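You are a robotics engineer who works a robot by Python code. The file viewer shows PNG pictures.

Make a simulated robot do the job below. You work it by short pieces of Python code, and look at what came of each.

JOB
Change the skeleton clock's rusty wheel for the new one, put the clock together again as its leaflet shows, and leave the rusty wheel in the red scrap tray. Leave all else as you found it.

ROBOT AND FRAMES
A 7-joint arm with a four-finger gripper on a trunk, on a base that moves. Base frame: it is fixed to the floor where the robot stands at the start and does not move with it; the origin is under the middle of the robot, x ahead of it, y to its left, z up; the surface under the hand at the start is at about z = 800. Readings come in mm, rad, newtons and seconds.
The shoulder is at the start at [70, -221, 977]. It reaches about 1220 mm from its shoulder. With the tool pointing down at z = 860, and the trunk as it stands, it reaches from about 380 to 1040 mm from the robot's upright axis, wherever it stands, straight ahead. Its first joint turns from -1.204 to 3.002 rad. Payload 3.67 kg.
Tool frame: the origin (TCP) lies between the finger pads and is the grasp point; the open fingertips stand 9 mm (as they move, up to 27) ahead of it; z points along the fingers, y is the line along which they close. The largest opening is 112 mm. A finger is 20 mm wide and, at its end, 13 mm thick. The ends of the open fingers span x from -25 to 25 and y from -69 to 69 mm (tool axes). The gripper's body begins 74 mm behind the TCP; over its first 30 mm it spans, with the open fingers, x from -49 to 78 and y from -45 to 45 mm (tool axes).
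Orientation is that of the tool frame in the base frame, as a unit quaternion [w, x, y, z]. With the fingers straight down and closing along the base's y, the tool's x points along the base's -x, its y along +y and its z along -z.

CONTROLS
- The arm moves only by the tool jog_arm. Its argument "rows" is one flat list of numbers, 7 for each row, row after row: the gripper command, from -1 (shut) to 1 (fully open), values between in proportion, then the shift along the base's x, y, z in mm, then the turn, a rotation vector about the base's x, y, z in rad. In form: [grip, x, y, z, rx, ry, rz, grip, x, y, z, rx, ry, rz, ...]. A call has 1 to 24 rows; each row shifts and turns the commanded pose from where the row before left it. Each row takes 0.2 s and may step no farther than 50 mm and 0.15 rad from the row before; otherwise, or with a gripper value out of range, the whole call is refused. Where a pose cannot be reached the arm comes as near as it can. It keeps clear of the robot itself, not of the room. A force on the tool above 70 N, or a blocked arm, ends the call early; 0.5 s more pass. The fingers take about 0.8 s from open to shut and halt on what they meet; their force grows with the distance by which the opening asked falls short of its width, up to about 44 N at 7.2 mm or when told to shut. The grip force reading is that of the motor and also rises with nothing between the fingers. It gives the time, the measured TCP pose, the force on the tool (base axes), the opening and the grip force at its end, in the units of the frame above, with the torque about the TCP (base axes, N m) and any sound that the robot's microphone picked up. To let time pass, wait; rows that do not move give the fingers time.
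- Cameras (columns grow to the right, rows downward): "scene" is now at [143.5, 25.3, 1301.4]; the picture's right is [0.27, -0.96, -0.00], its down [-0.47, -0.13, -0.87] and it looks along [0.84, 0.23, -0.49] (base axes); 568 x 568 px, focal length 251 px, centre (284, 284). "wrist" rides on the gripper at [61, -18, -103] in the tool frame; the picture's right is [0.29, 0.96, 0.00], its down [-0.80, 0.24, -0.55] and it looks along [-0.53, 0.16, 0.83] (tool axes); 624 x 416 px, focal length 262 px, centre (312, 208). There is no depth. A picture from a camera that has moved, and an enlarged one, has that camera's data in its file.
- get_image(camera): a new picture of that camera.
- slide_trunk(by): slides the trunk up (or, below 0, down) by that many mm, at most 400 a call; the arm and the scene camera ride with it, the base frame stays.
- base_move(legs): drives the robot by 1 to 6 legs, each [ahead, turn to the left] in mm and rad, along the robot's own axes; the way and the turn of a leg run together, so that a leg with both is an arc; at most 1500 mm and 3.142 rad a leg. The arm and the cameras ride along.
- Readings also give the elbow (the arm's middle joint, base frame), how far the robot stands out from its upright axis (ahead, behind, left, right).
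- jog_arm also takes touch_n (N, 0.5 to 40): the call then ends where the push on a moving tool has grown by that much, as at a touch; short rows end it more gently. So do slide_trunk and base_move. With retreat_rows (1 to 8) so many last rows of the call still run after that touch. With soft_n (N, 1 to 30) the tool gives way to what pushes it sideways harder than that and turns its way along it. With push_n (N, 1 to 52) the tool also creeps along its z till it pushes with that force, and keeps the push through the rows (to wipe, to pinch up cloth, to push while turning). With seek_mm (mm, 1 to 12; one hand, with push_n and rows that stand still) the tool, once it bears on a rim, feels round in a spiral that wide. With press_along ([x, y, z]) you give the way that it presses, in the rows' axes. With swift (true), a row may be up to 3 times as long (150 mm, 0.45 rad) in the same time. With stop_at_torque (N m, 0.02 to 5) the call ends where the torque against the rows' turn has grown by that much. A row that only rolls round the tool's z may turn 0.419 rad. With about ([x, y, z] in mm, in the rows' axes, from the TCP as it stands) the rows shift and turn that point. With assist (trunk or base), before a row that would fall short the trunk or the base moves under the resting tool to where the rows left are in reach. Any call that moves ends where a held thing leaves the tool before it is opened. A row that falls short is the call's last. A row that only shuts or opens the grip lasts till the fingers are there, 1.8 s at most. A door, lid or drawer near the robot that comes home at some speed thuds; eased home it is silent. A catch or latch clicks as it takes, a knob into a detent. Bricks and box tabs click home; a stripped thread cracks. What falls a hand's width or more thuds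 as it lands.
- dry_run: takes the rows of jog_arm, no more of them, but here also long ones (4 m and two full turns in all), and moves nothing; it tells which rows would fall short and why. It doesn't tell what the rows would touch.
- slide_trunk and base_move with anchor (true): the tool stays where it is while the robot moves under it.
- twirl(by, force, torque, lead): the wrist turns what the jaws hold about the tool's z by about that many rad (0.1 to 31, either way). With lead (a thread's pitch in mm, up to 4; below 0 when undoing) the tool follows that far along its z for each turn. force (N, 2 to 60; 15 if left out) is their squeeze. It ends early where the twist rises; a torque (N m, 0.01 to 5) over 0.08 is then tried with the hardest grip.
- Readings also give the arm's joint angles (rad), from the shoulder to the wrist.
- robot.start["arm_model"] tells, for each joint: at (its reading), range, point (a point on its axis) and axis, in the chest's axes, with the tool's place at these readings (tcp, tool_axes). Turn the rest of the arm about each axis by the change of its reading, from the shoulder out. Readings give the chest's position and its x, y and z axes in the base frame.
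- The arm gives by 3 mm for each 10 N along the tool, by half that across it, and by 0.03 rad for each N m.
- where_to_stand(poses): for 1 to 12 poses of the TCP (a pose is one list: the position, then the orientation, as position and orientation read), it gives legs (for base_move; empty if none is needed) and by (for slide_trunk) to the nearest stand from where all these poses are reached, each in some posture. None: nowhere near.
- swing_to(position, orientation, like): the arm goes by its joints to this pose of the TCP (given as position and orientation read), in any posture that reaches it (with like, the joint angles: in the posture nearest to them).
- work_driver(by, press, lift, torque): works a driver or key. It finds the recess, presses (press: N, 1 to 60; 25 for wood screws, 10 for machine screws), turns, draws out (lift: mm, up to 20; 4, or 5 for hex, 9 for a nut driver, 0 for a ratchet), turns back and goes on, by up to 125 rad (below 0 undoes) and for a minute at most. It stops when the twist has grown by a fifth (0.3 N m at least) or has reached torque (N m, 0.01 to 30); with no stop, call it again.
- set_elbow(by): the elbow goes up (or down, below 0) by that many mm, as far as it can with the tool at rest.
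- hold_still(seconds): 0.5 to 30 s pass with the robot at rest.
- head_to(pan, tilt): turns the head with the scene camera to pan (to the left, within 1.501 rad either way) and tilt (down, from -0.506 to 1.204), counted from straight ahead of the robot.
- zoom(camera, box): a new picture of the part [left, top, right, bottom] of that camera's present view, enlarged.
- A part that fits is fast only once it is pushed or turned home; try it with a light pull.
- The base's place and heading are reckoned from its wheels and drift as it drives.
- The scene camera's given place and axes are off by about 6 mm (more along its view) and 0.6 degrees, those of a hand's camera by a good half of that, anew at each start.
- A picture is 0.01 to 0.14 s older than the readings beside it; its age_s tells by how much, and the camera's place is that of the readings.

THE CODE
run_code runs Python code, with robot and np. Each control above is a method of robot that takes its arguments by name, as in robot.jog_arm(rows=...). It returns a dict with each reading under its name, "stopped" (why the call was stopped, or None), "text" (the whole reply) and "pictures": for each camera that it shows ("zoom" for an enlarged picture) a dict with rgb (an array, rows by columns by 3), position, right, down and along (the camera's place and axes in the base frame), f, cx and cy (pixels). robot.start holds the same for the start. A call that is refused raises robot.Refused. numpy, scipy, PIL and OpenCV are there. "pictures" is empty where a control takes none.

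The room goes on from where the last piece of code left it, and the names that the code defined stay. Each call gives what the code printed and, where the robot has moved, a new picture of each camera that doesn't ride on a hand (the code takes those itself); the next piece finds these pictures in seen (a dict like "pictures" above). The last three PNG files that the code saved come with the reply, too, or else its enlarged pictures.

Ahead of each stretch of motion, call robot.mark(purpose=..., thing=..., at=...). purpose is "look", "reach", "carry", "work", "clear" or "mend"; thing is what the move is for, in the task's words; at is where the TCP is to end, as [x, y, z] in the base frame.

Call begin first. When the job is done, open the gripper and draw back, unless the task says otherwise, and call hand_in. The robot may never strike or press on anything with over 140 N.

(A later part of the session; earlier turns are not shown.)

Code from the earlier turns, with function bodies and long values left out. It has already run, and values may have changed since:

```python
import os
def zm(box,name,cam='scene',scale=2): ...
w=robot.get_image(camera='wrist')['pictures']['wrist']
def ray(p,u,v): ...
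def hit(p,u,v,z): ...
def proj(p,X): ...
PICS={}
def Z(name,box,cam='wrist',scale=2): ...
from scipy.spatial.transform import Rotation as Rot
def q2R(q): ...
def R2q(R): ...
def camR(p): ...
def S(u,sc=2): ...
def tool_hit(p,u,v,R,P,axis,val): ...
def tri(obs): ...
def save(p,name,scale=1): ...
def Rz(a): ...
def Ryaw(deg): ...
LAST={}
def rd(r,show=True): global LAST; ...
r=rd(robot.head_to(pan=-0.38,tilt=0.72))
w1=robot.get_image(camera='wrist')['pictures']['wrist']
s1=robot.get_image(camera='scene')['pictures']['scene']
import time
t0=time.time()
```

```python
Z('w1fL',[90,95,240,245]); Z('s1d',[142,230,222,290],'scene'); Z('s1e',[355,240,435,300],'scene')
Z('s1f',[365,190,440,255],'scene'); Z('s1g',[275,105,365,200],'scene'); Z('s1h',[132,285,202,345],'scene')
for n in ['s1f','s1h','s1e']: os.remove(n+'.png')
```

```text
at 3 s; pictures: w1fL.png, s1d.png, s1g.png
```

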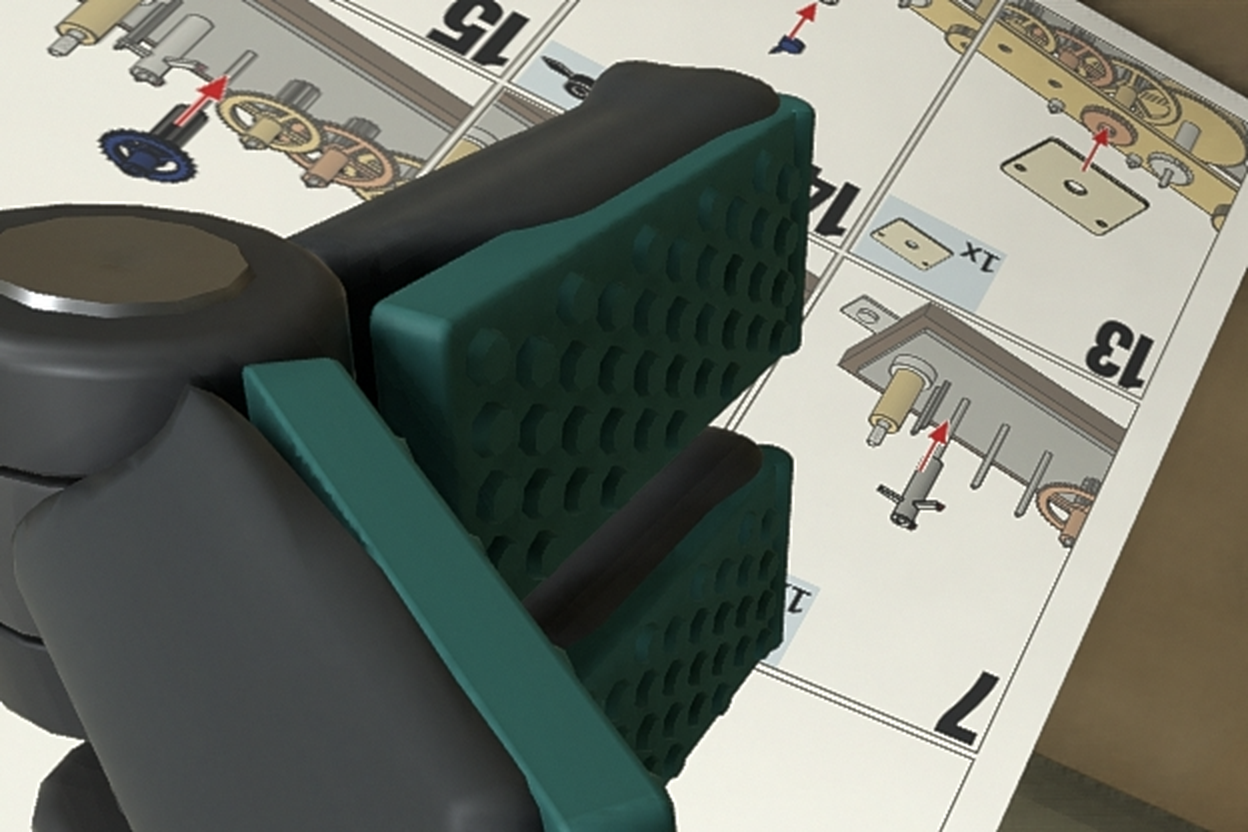

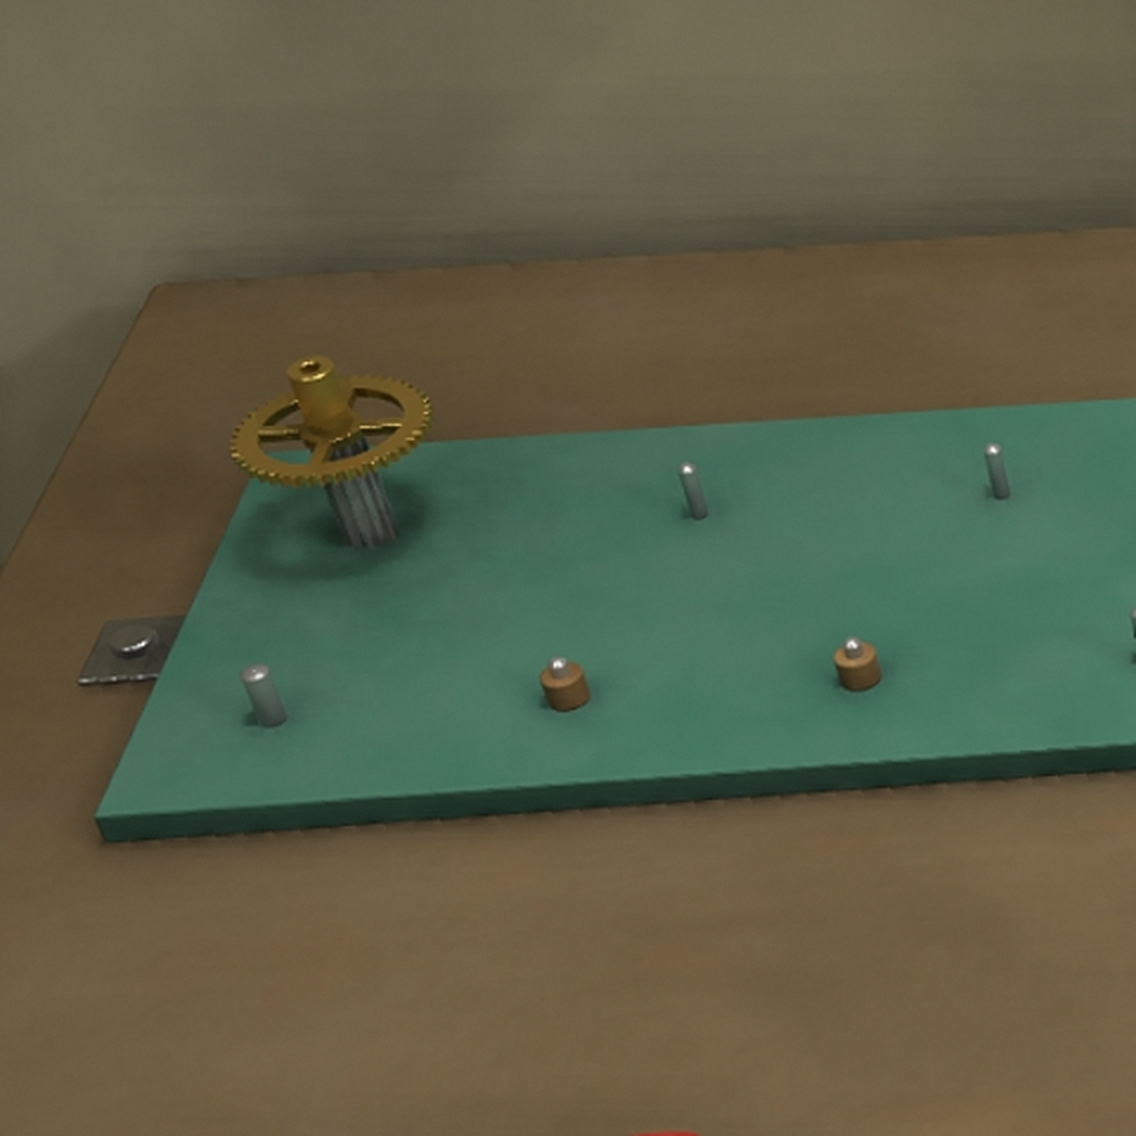

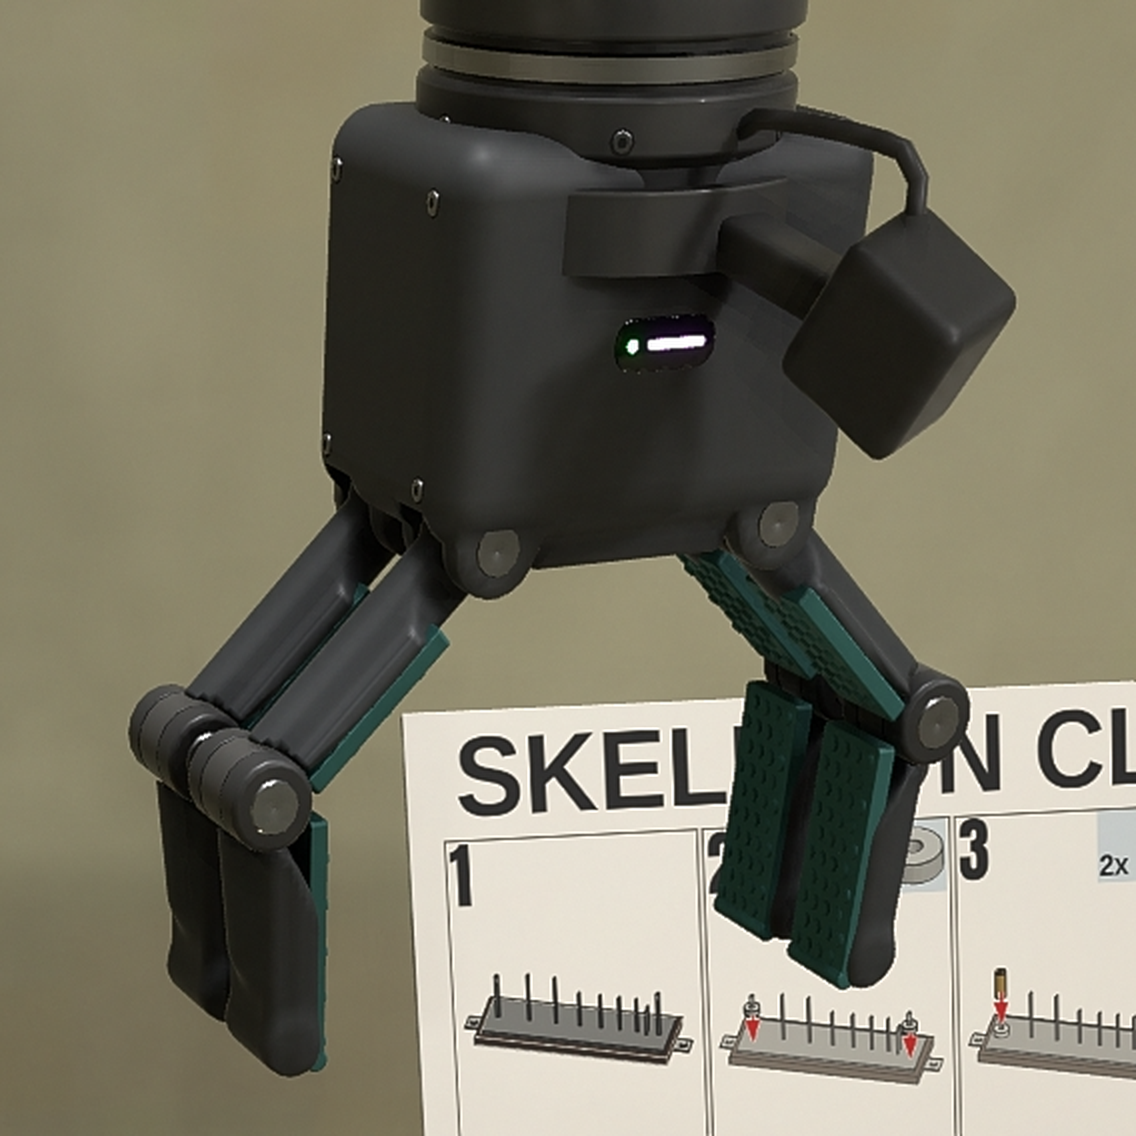

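```python
from scipy.spatial.transform import Slerp
GRIP=1.0
def g_of(w): return float(np.clip(w/56.0-1,-1,1))
def cur(): return np.array(LAST['position'],float), q2R(LAST['orientation'])
def smooth(t): return t*t*(3-2*t)
def plan(pts,R1=None,g1=None,rad=25,vmax=190,acc=450,vend=None,rs=(0,1),gs=(0,1),P0=None,R0=None,g0=None):
    """rows through the points pts (corners rounded); the turn runs over the share rs of the way, the grip over gs"""
    Pc,Rc=cur()
    if P0 is None: P0=Pc
    if R0 is None: R0=Rc
    if g0 is None: g0=GRIP
    if g1 is None: g1=g0
    if R1 is None: R1=R0
    W=[np.array(P0,float)]+[np.array(p,float) for p in pts]
    rads=rad if hasattr(rad,'__len__') else [rad]*len(W)
    D=[W[0]]
    for i in range(1,len(W)-1):
        a,b,c=W[i-1],W[i],W[i+1]; la,lc=np.linalg.norm(b-a),np.linalg.norm(c-b)
        if la<1e-6 or lc<1e-6: continue
        ra=min(rads[i-1],la*(0.5 if i>1 else 0.9)); rc=min(max(rads[i-1],0)*2,lc*0.5) if lc>la else min(rads[i-1],lc*(0.5 if i<len(W)-2 else 0.9))
        if la>lc: ra=min(rads[i-1]*2,la*0.5)
        p0=b+(a-b)/la*ra; p2=b+(c-b)/lc*rc
        for t in np.linspace(0,1,20): D.append((1-t)**2*p0+2*t*(1-t)*b+t*t*p2)
    D.append(W[-1]); D=np.array(D)
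    sl=np.r_[0,np.cumsum(np.linalg.norm(np.diff(D,axis=0),axis=1))]; L=max(sl[-1],1e-6)
    N=600; ss=np.linspace(0,L,N); X=np.stack([np.interp(ss,sl,D[:,k]) for k in range(3)],1)
    rv=Rot.from_matrix(R1@R0.T).as_rotvec(); ang=np.linalg.norm(rv)
    def ramp(x,a,b):
        t=np.clip((x-a)/(b-a),0,1); e=0.2
        return np.where(t<e,t*t/(2*e),np.where(t>1-e,1-e-(1-t)**2/(2*e),t-e/2))/(1-e)
    fr=ramp(ss/L,*rs); ds=L/(N-1)
    v=np.minimum(vmax,0.70/np.maximum(np.gradient(fr,ds)*ang,1e-9))
    T=np.gradient(X,ds,axis=0); K=np.linalg.norm(np.gradient(T,ds,axis=0),axis=1); v=np.minimum(v,np.sqrt(acc/np.maximum(K,1e-9)))
    v[0]=0; v[-1]=0
    for i in range(1,N): v[i]=min(v[i],np.sqrt(v[i-1]**2+2*acc*ds))
    ae=acc if vend is None else vend
    for i in range(N-2,-1,-1): v[i]=min(v[i],np.sqrt(v[i+1]**2+2*ae*ds))
    tt=np.r_[0,np.cumsum(ds/np.maximum((v[1:]+v[:-1])/2,1e-9))]
    n=max(1,int(np.ceil(tt[-1]/0.2)),int(np.ceil(ang/0.14)))
    si=np.interp(np.linspace(0,tt[-1],n+1),tt,ss)
    Xi=np.stack([np.interp(si,ss,X[:,k]) for k in range(3)],1); fi=np.interp(si,ss,fr); gi=g0+(g1-g0)*np.clip((si/L-gs[0])/(gs[1]-gs[0]),0,1)
    return [[float(gi[k+1]),*map(float,Xi[k+1]-Xi[k]),*map(float,rv*(fi[k+1]-fi[k]))] for k in range(n)]
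LOG=[]
def jog(rows,show=True,**kw):
    global GRIP
    for i in range(0,len(rows),24):
        ch=rows[i:i+24]; r=robot.jog_arm(rows=[float(x) for row in ch for x in row],**kw); GRIP=ch[-1][0]; rd(r,show); LOG.append((ch,kw,{k:v for k,v in r.items() if k!='pictures'}))
        if r['stopped']: break
    return r
def go(pts,R1=None,g1=None,show=True,jkw={},**kw):
    rows=plan(pts,R1,g1,**kw); r=jog(rows,show,**jkw)
    P,R=cur()
    if show: print('  rows',len(rows),'err',P-np.array(pts[-1]), 'rot err mrad',None if R1 is None else Rot.from_matrix(R@R1.T).as_rotvec()*1000)
    return r
def snap(name,scale=2,sv=True):
    p=robot.get_image(camera='wrist')['pictures']['wrist']; PICS[name]=p; p['read']={k:v for k,v in LAST.items() if k not in('pictures','text')}
    if sv: save(p,name+'.png',scale)
    return p
PICS['w0']=w; w['read']={k:v for k,v in robot.start.items() if k not in('pictures','text')}; w1['read']={k:v for k,v in LAST.items() if k not in('pictures','text')}
print(tri([(PICS['w1a'],877,810),(PICS['s1a'],234,404)]),tri([(PICS['w1a'],243,300),(PICS['s1a'],1047,411)]),tri([(PICS['w1a'],785,668),(PICS['s1a'],533,255)]))
robot.mark(purpose='reach',thing='winding key',at=[664,132,920])
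go([(722,62,1020)],Ryaw(62),g_of(70))
snap('w2')
```

```text
(array([654.8 , 171.05, 880.45]), [1.31, 1.31]) (array([672.28,  59.17, 866.29]), [0.3, 0.3]) (array([660.71, 128.17, 902.7 ]), [0.71, 0.71])
t 5.8 pos [721.2, 63.5, 1021.2] q [-0.002, -0.517, 0.856, -0.001] F [0.2, 0.3, -0.4] M [0.0, 0.0, 0.01] w 70.0 gf 0.1 stop None {"joints allow a turn about the tool's z of": [1.92, -3.316]}
  rows 8 err [-0.8  1.5  1.2] rot err mrad [-3.77  2.4   4.57]
at 6 s; pictures: scene, w2.png
```

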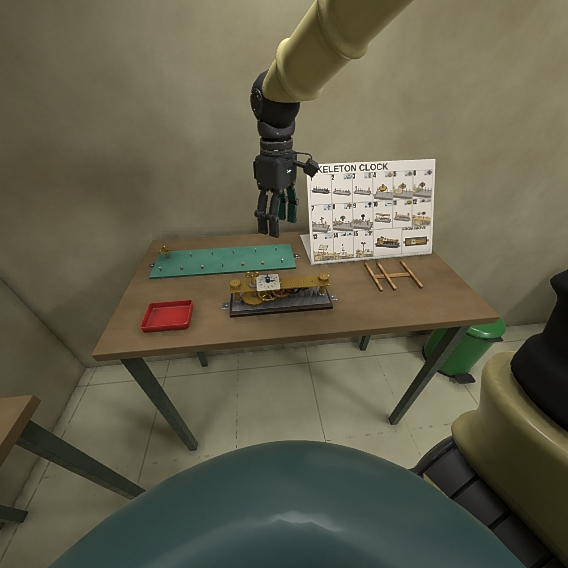

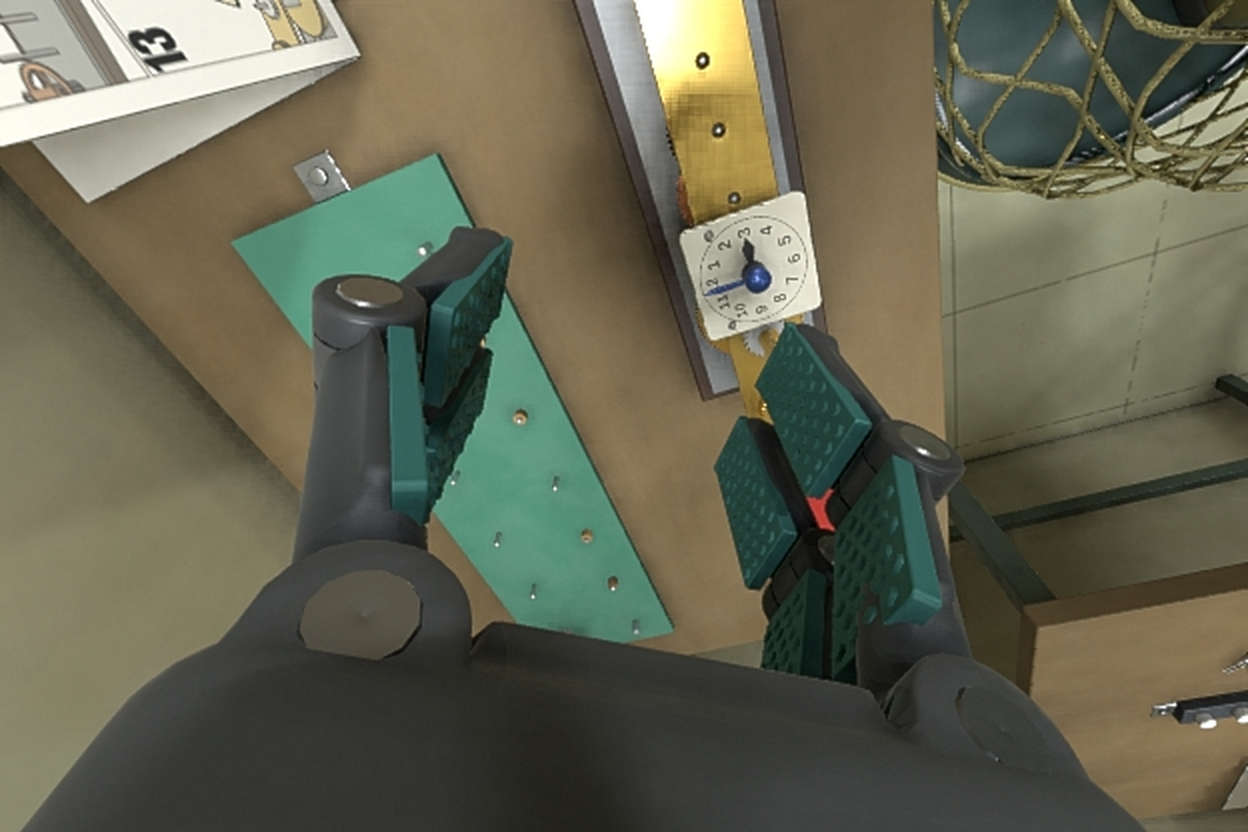

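```python
Z('w2a',[300,15,480,175]); Z('w2b',[215,195,395,325]); Z('w2c',[110,70,290,190])
```

```text
at 6 s; pictures: w2a.png, w2b.png, w2c.png
```

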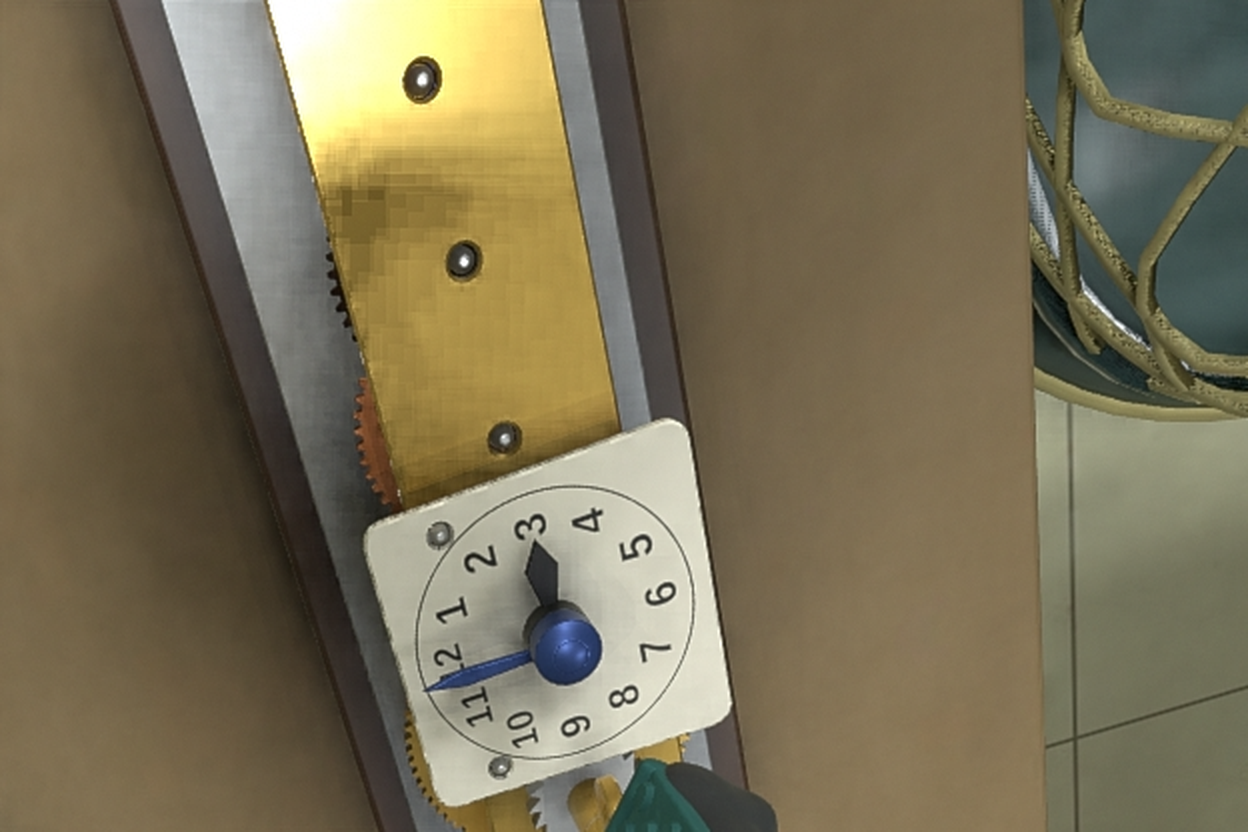

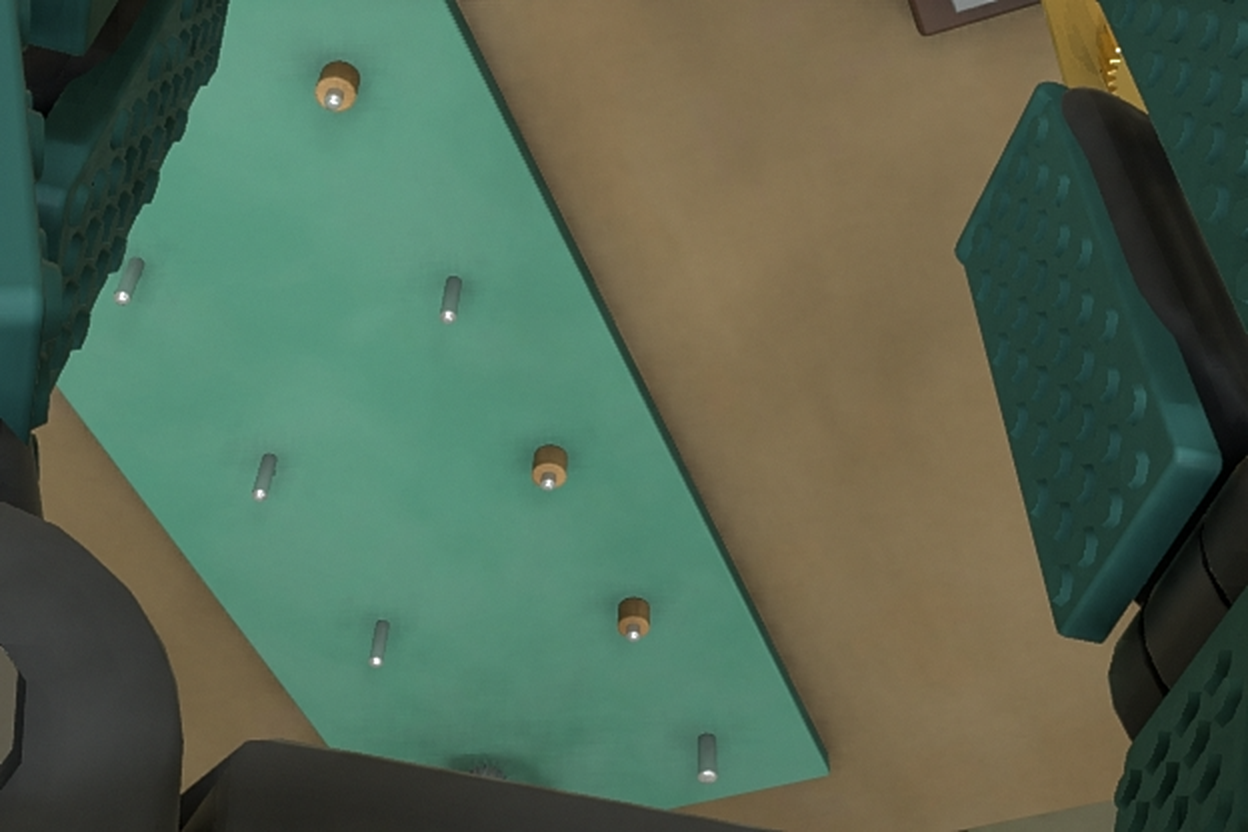

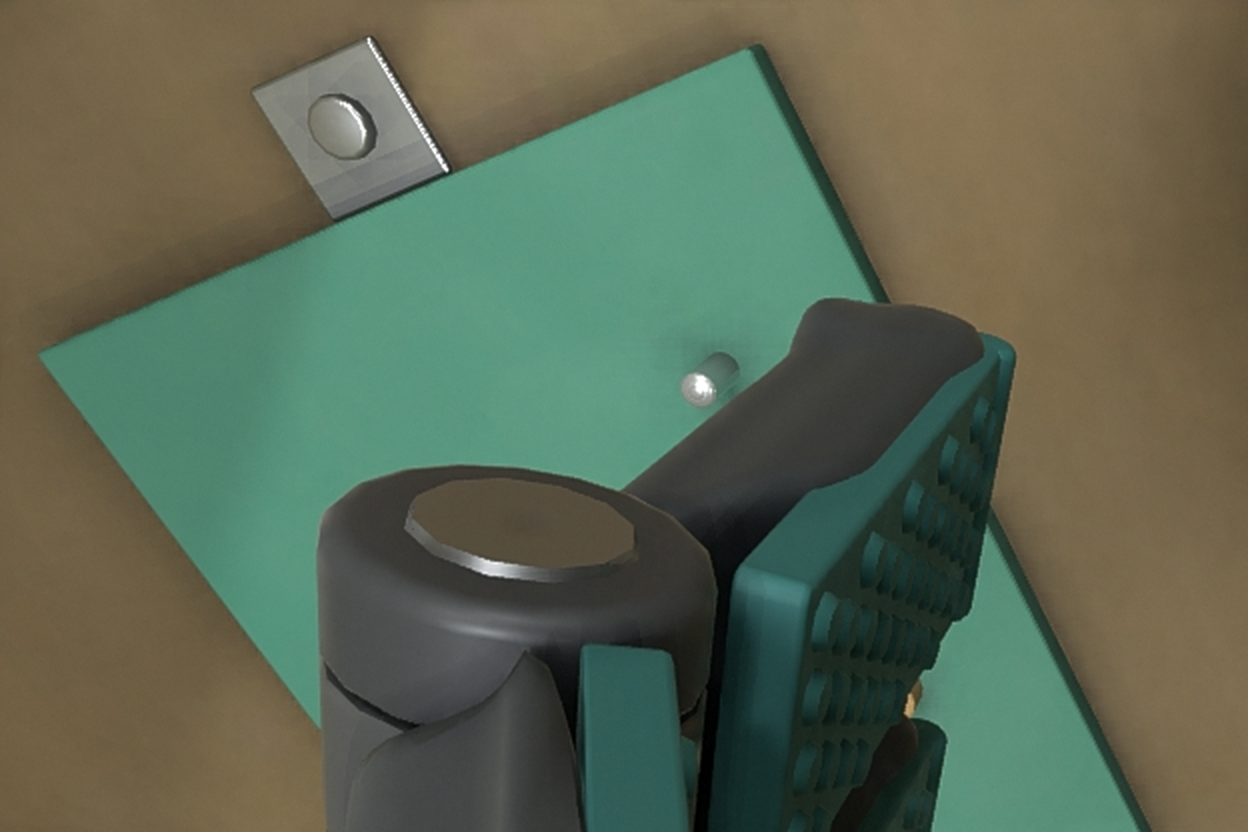

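```python
Z('w2d',[340,150,500,320]); os.remove('w2d.png'); Z('w2e',[325,95,429,175]); os.remove('w2e.png')
go([(661,128,968)],Ryaw(98.6),g_of(26))
snap('w3'); print(LAST['text'])
```

```text
t 8.2 pos [663.3, 127.0, 969.8] q [-0.001, 0.755, -0.656, 0.0] F [0.3, -0.3, 0.3] M [0.01, 0.03, 0.01] w 25.7 gf 0.0 stop None {"joints allow a turn about the tool's z of": [1.92, -2.793]}
  rows 7 err [ 2.3 -1.   1.8] rot err mrad [  1.52  -1.3  -10.  ]
time_s: 8.2
position: [663.3, 127.0, 969.8]
orientation: [-0.001, 0.755, -0.656, 0.0]
wrist_force: [0.3, -0.3, 0.3]
moment: [0.01, 0.03, 0.01]
grip_width: 25.7
grip_force: 0.0
joint angles: [2.841, 0.272, 0.382, 2.068, -0.449, -0.932, -0.714]
elbow: [430.7, -206.3, 1451.1]
joints allow a turn about the tool's z of: [1.92, -2.793]
trunk travel left (down, up): [-425.0, 415.0]
robot x, y, heading: [62.8, 13.9, 0.414]
stands out: [667.0, 280.0, 300.0, 432.0]
chest position: [60.2, 11.9, 976.4]
chest axes: [[0.9161, 0.401, -0.0001], [-0.401, 0.9161, 0.0003], [0.0002, -0.0002, 1.0]]
head pan, tilt: [-0.379, 0.721]
at 8 s; pictures: scene, w3.png
```

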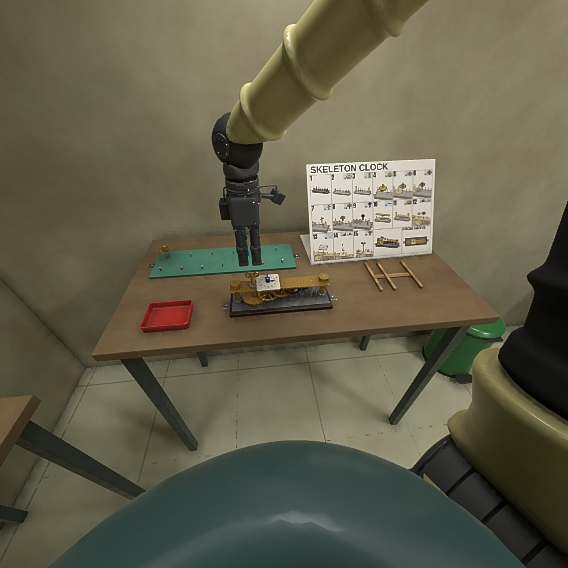

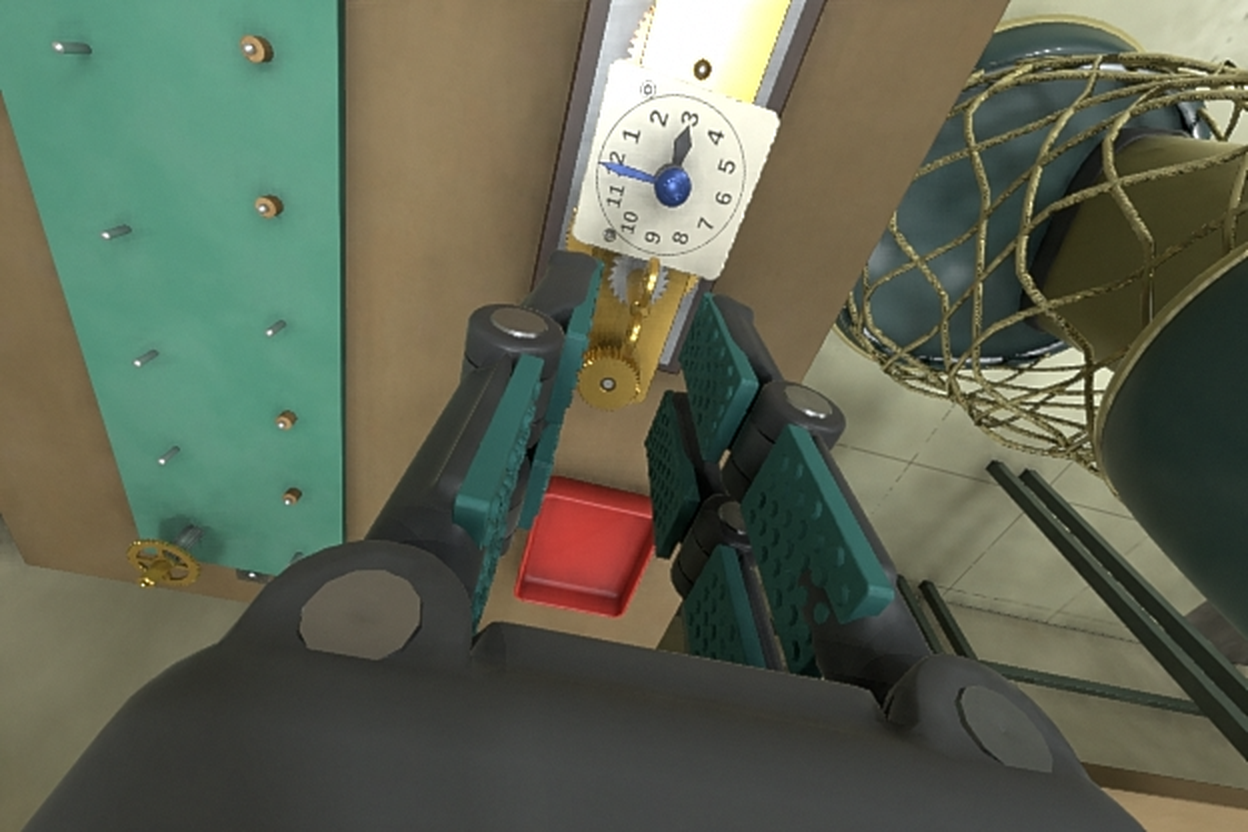

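```python
Z('w3a',[260,22,440,142]); Z('w3b',[255,115,405,215]); Z('w3c',[10,5,190,125])
```

```text
at 8 s; pictures: w3a.png, w3b.png, w3c.png
```

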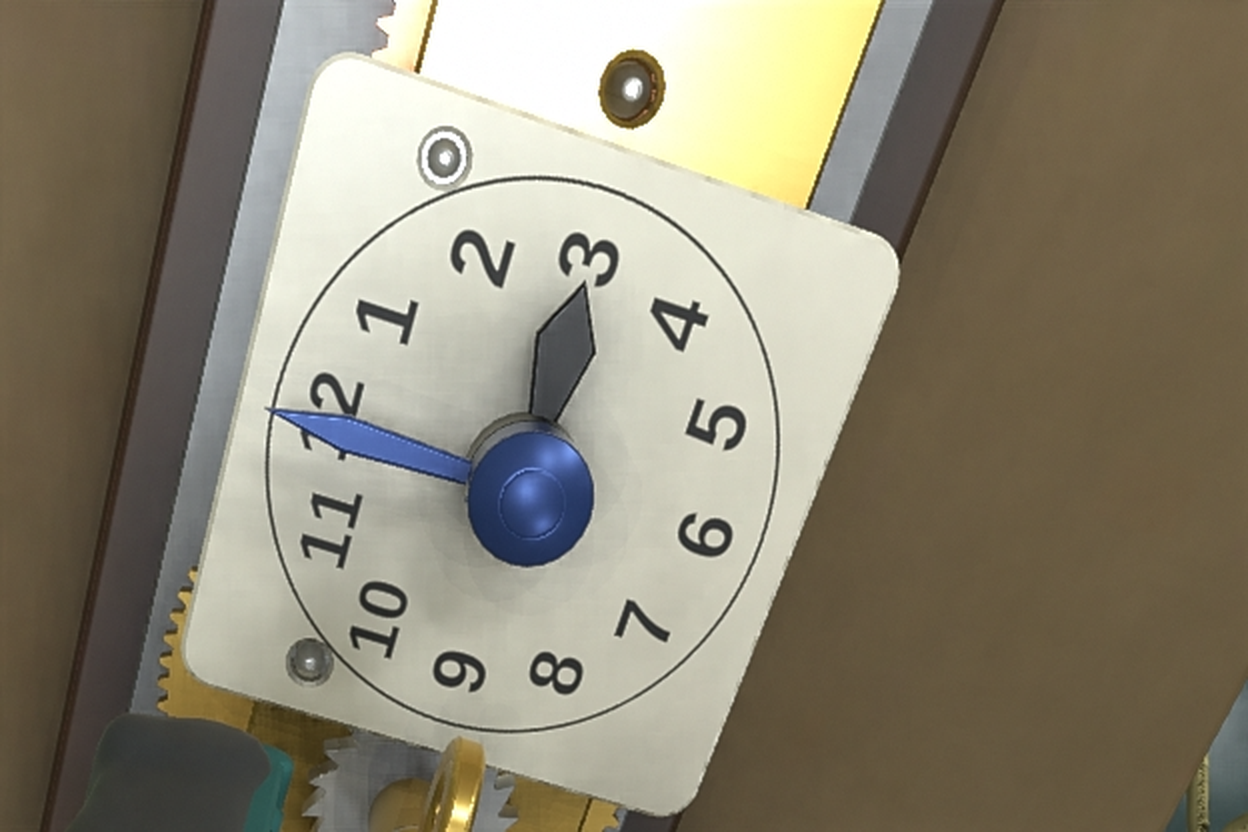

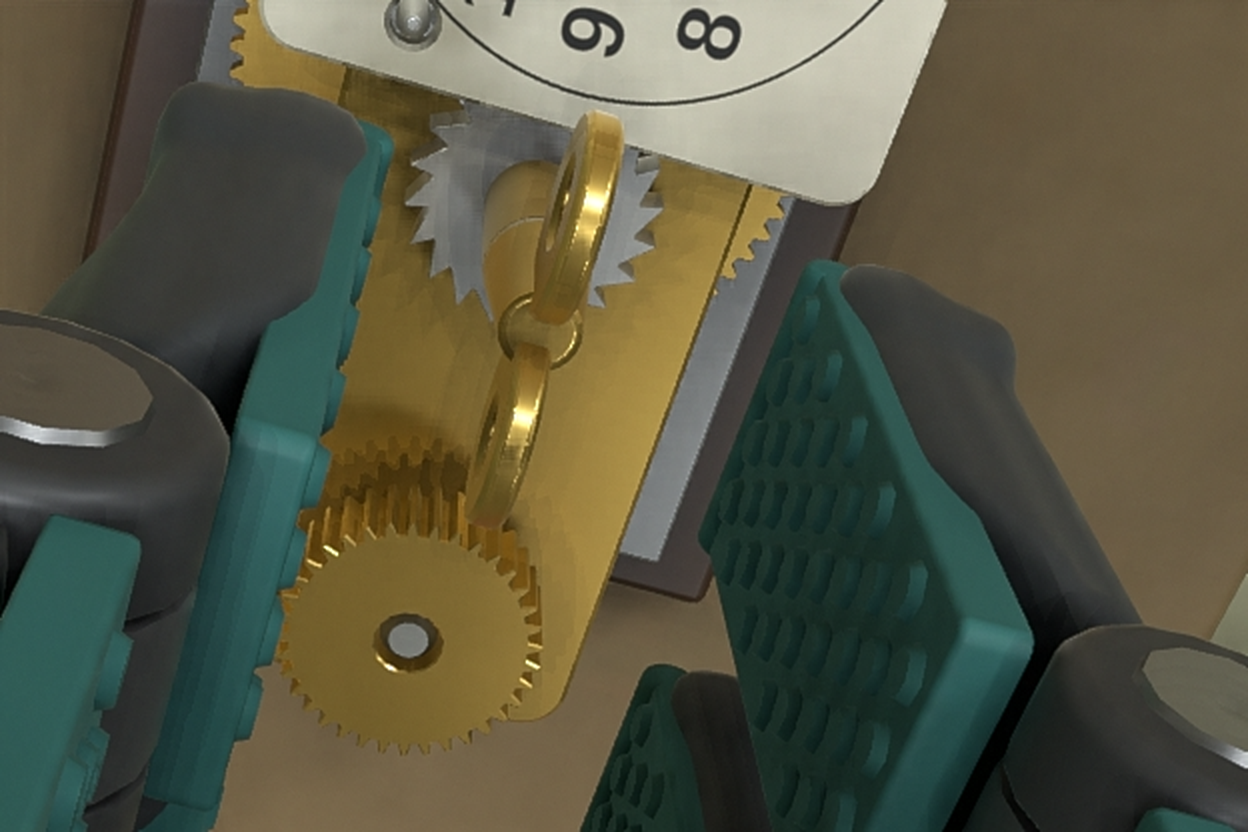

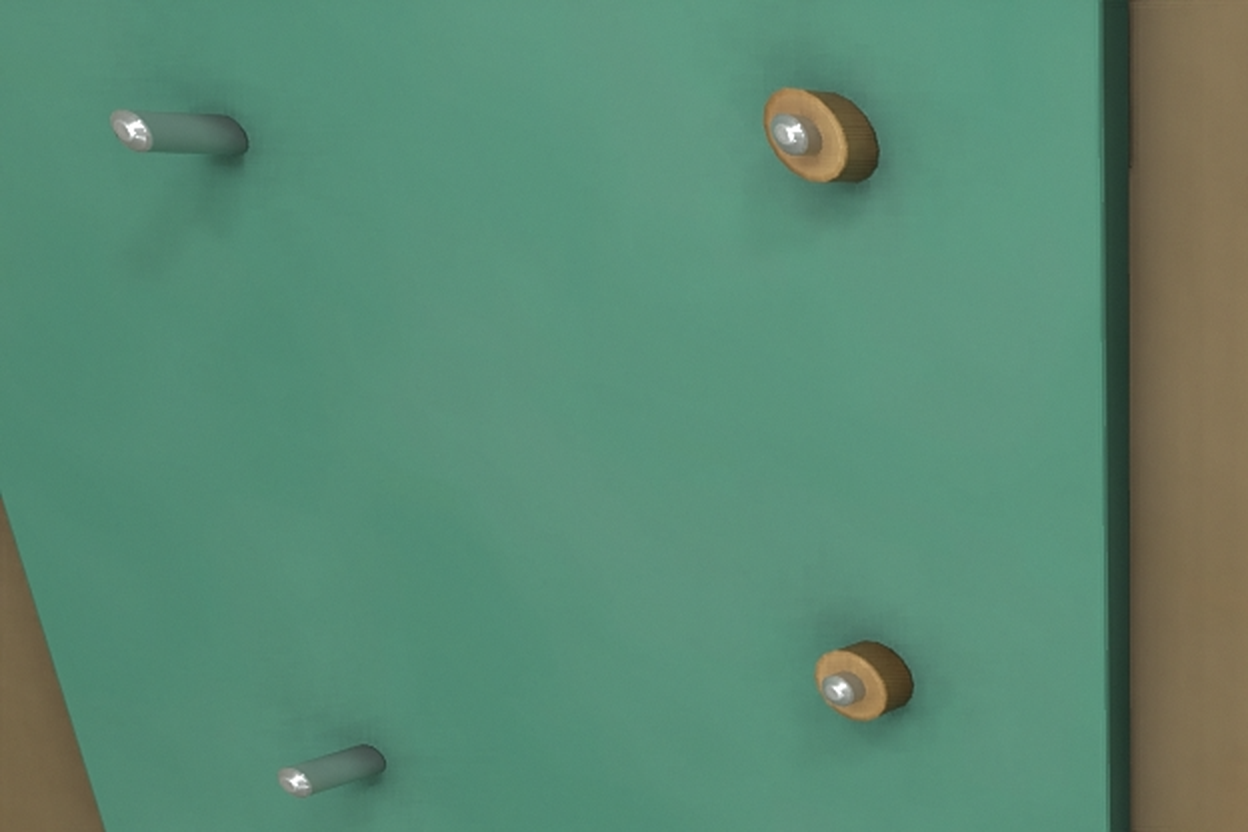

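```python
Z('w3d',[30,150,210,300]); Z('w3e',[245,185,395,285]); Z('s3a',[218,228,286,296],'scene')
```

```text
at 8 s; pictures: w3d.png, w3e.png, s3a.png
```

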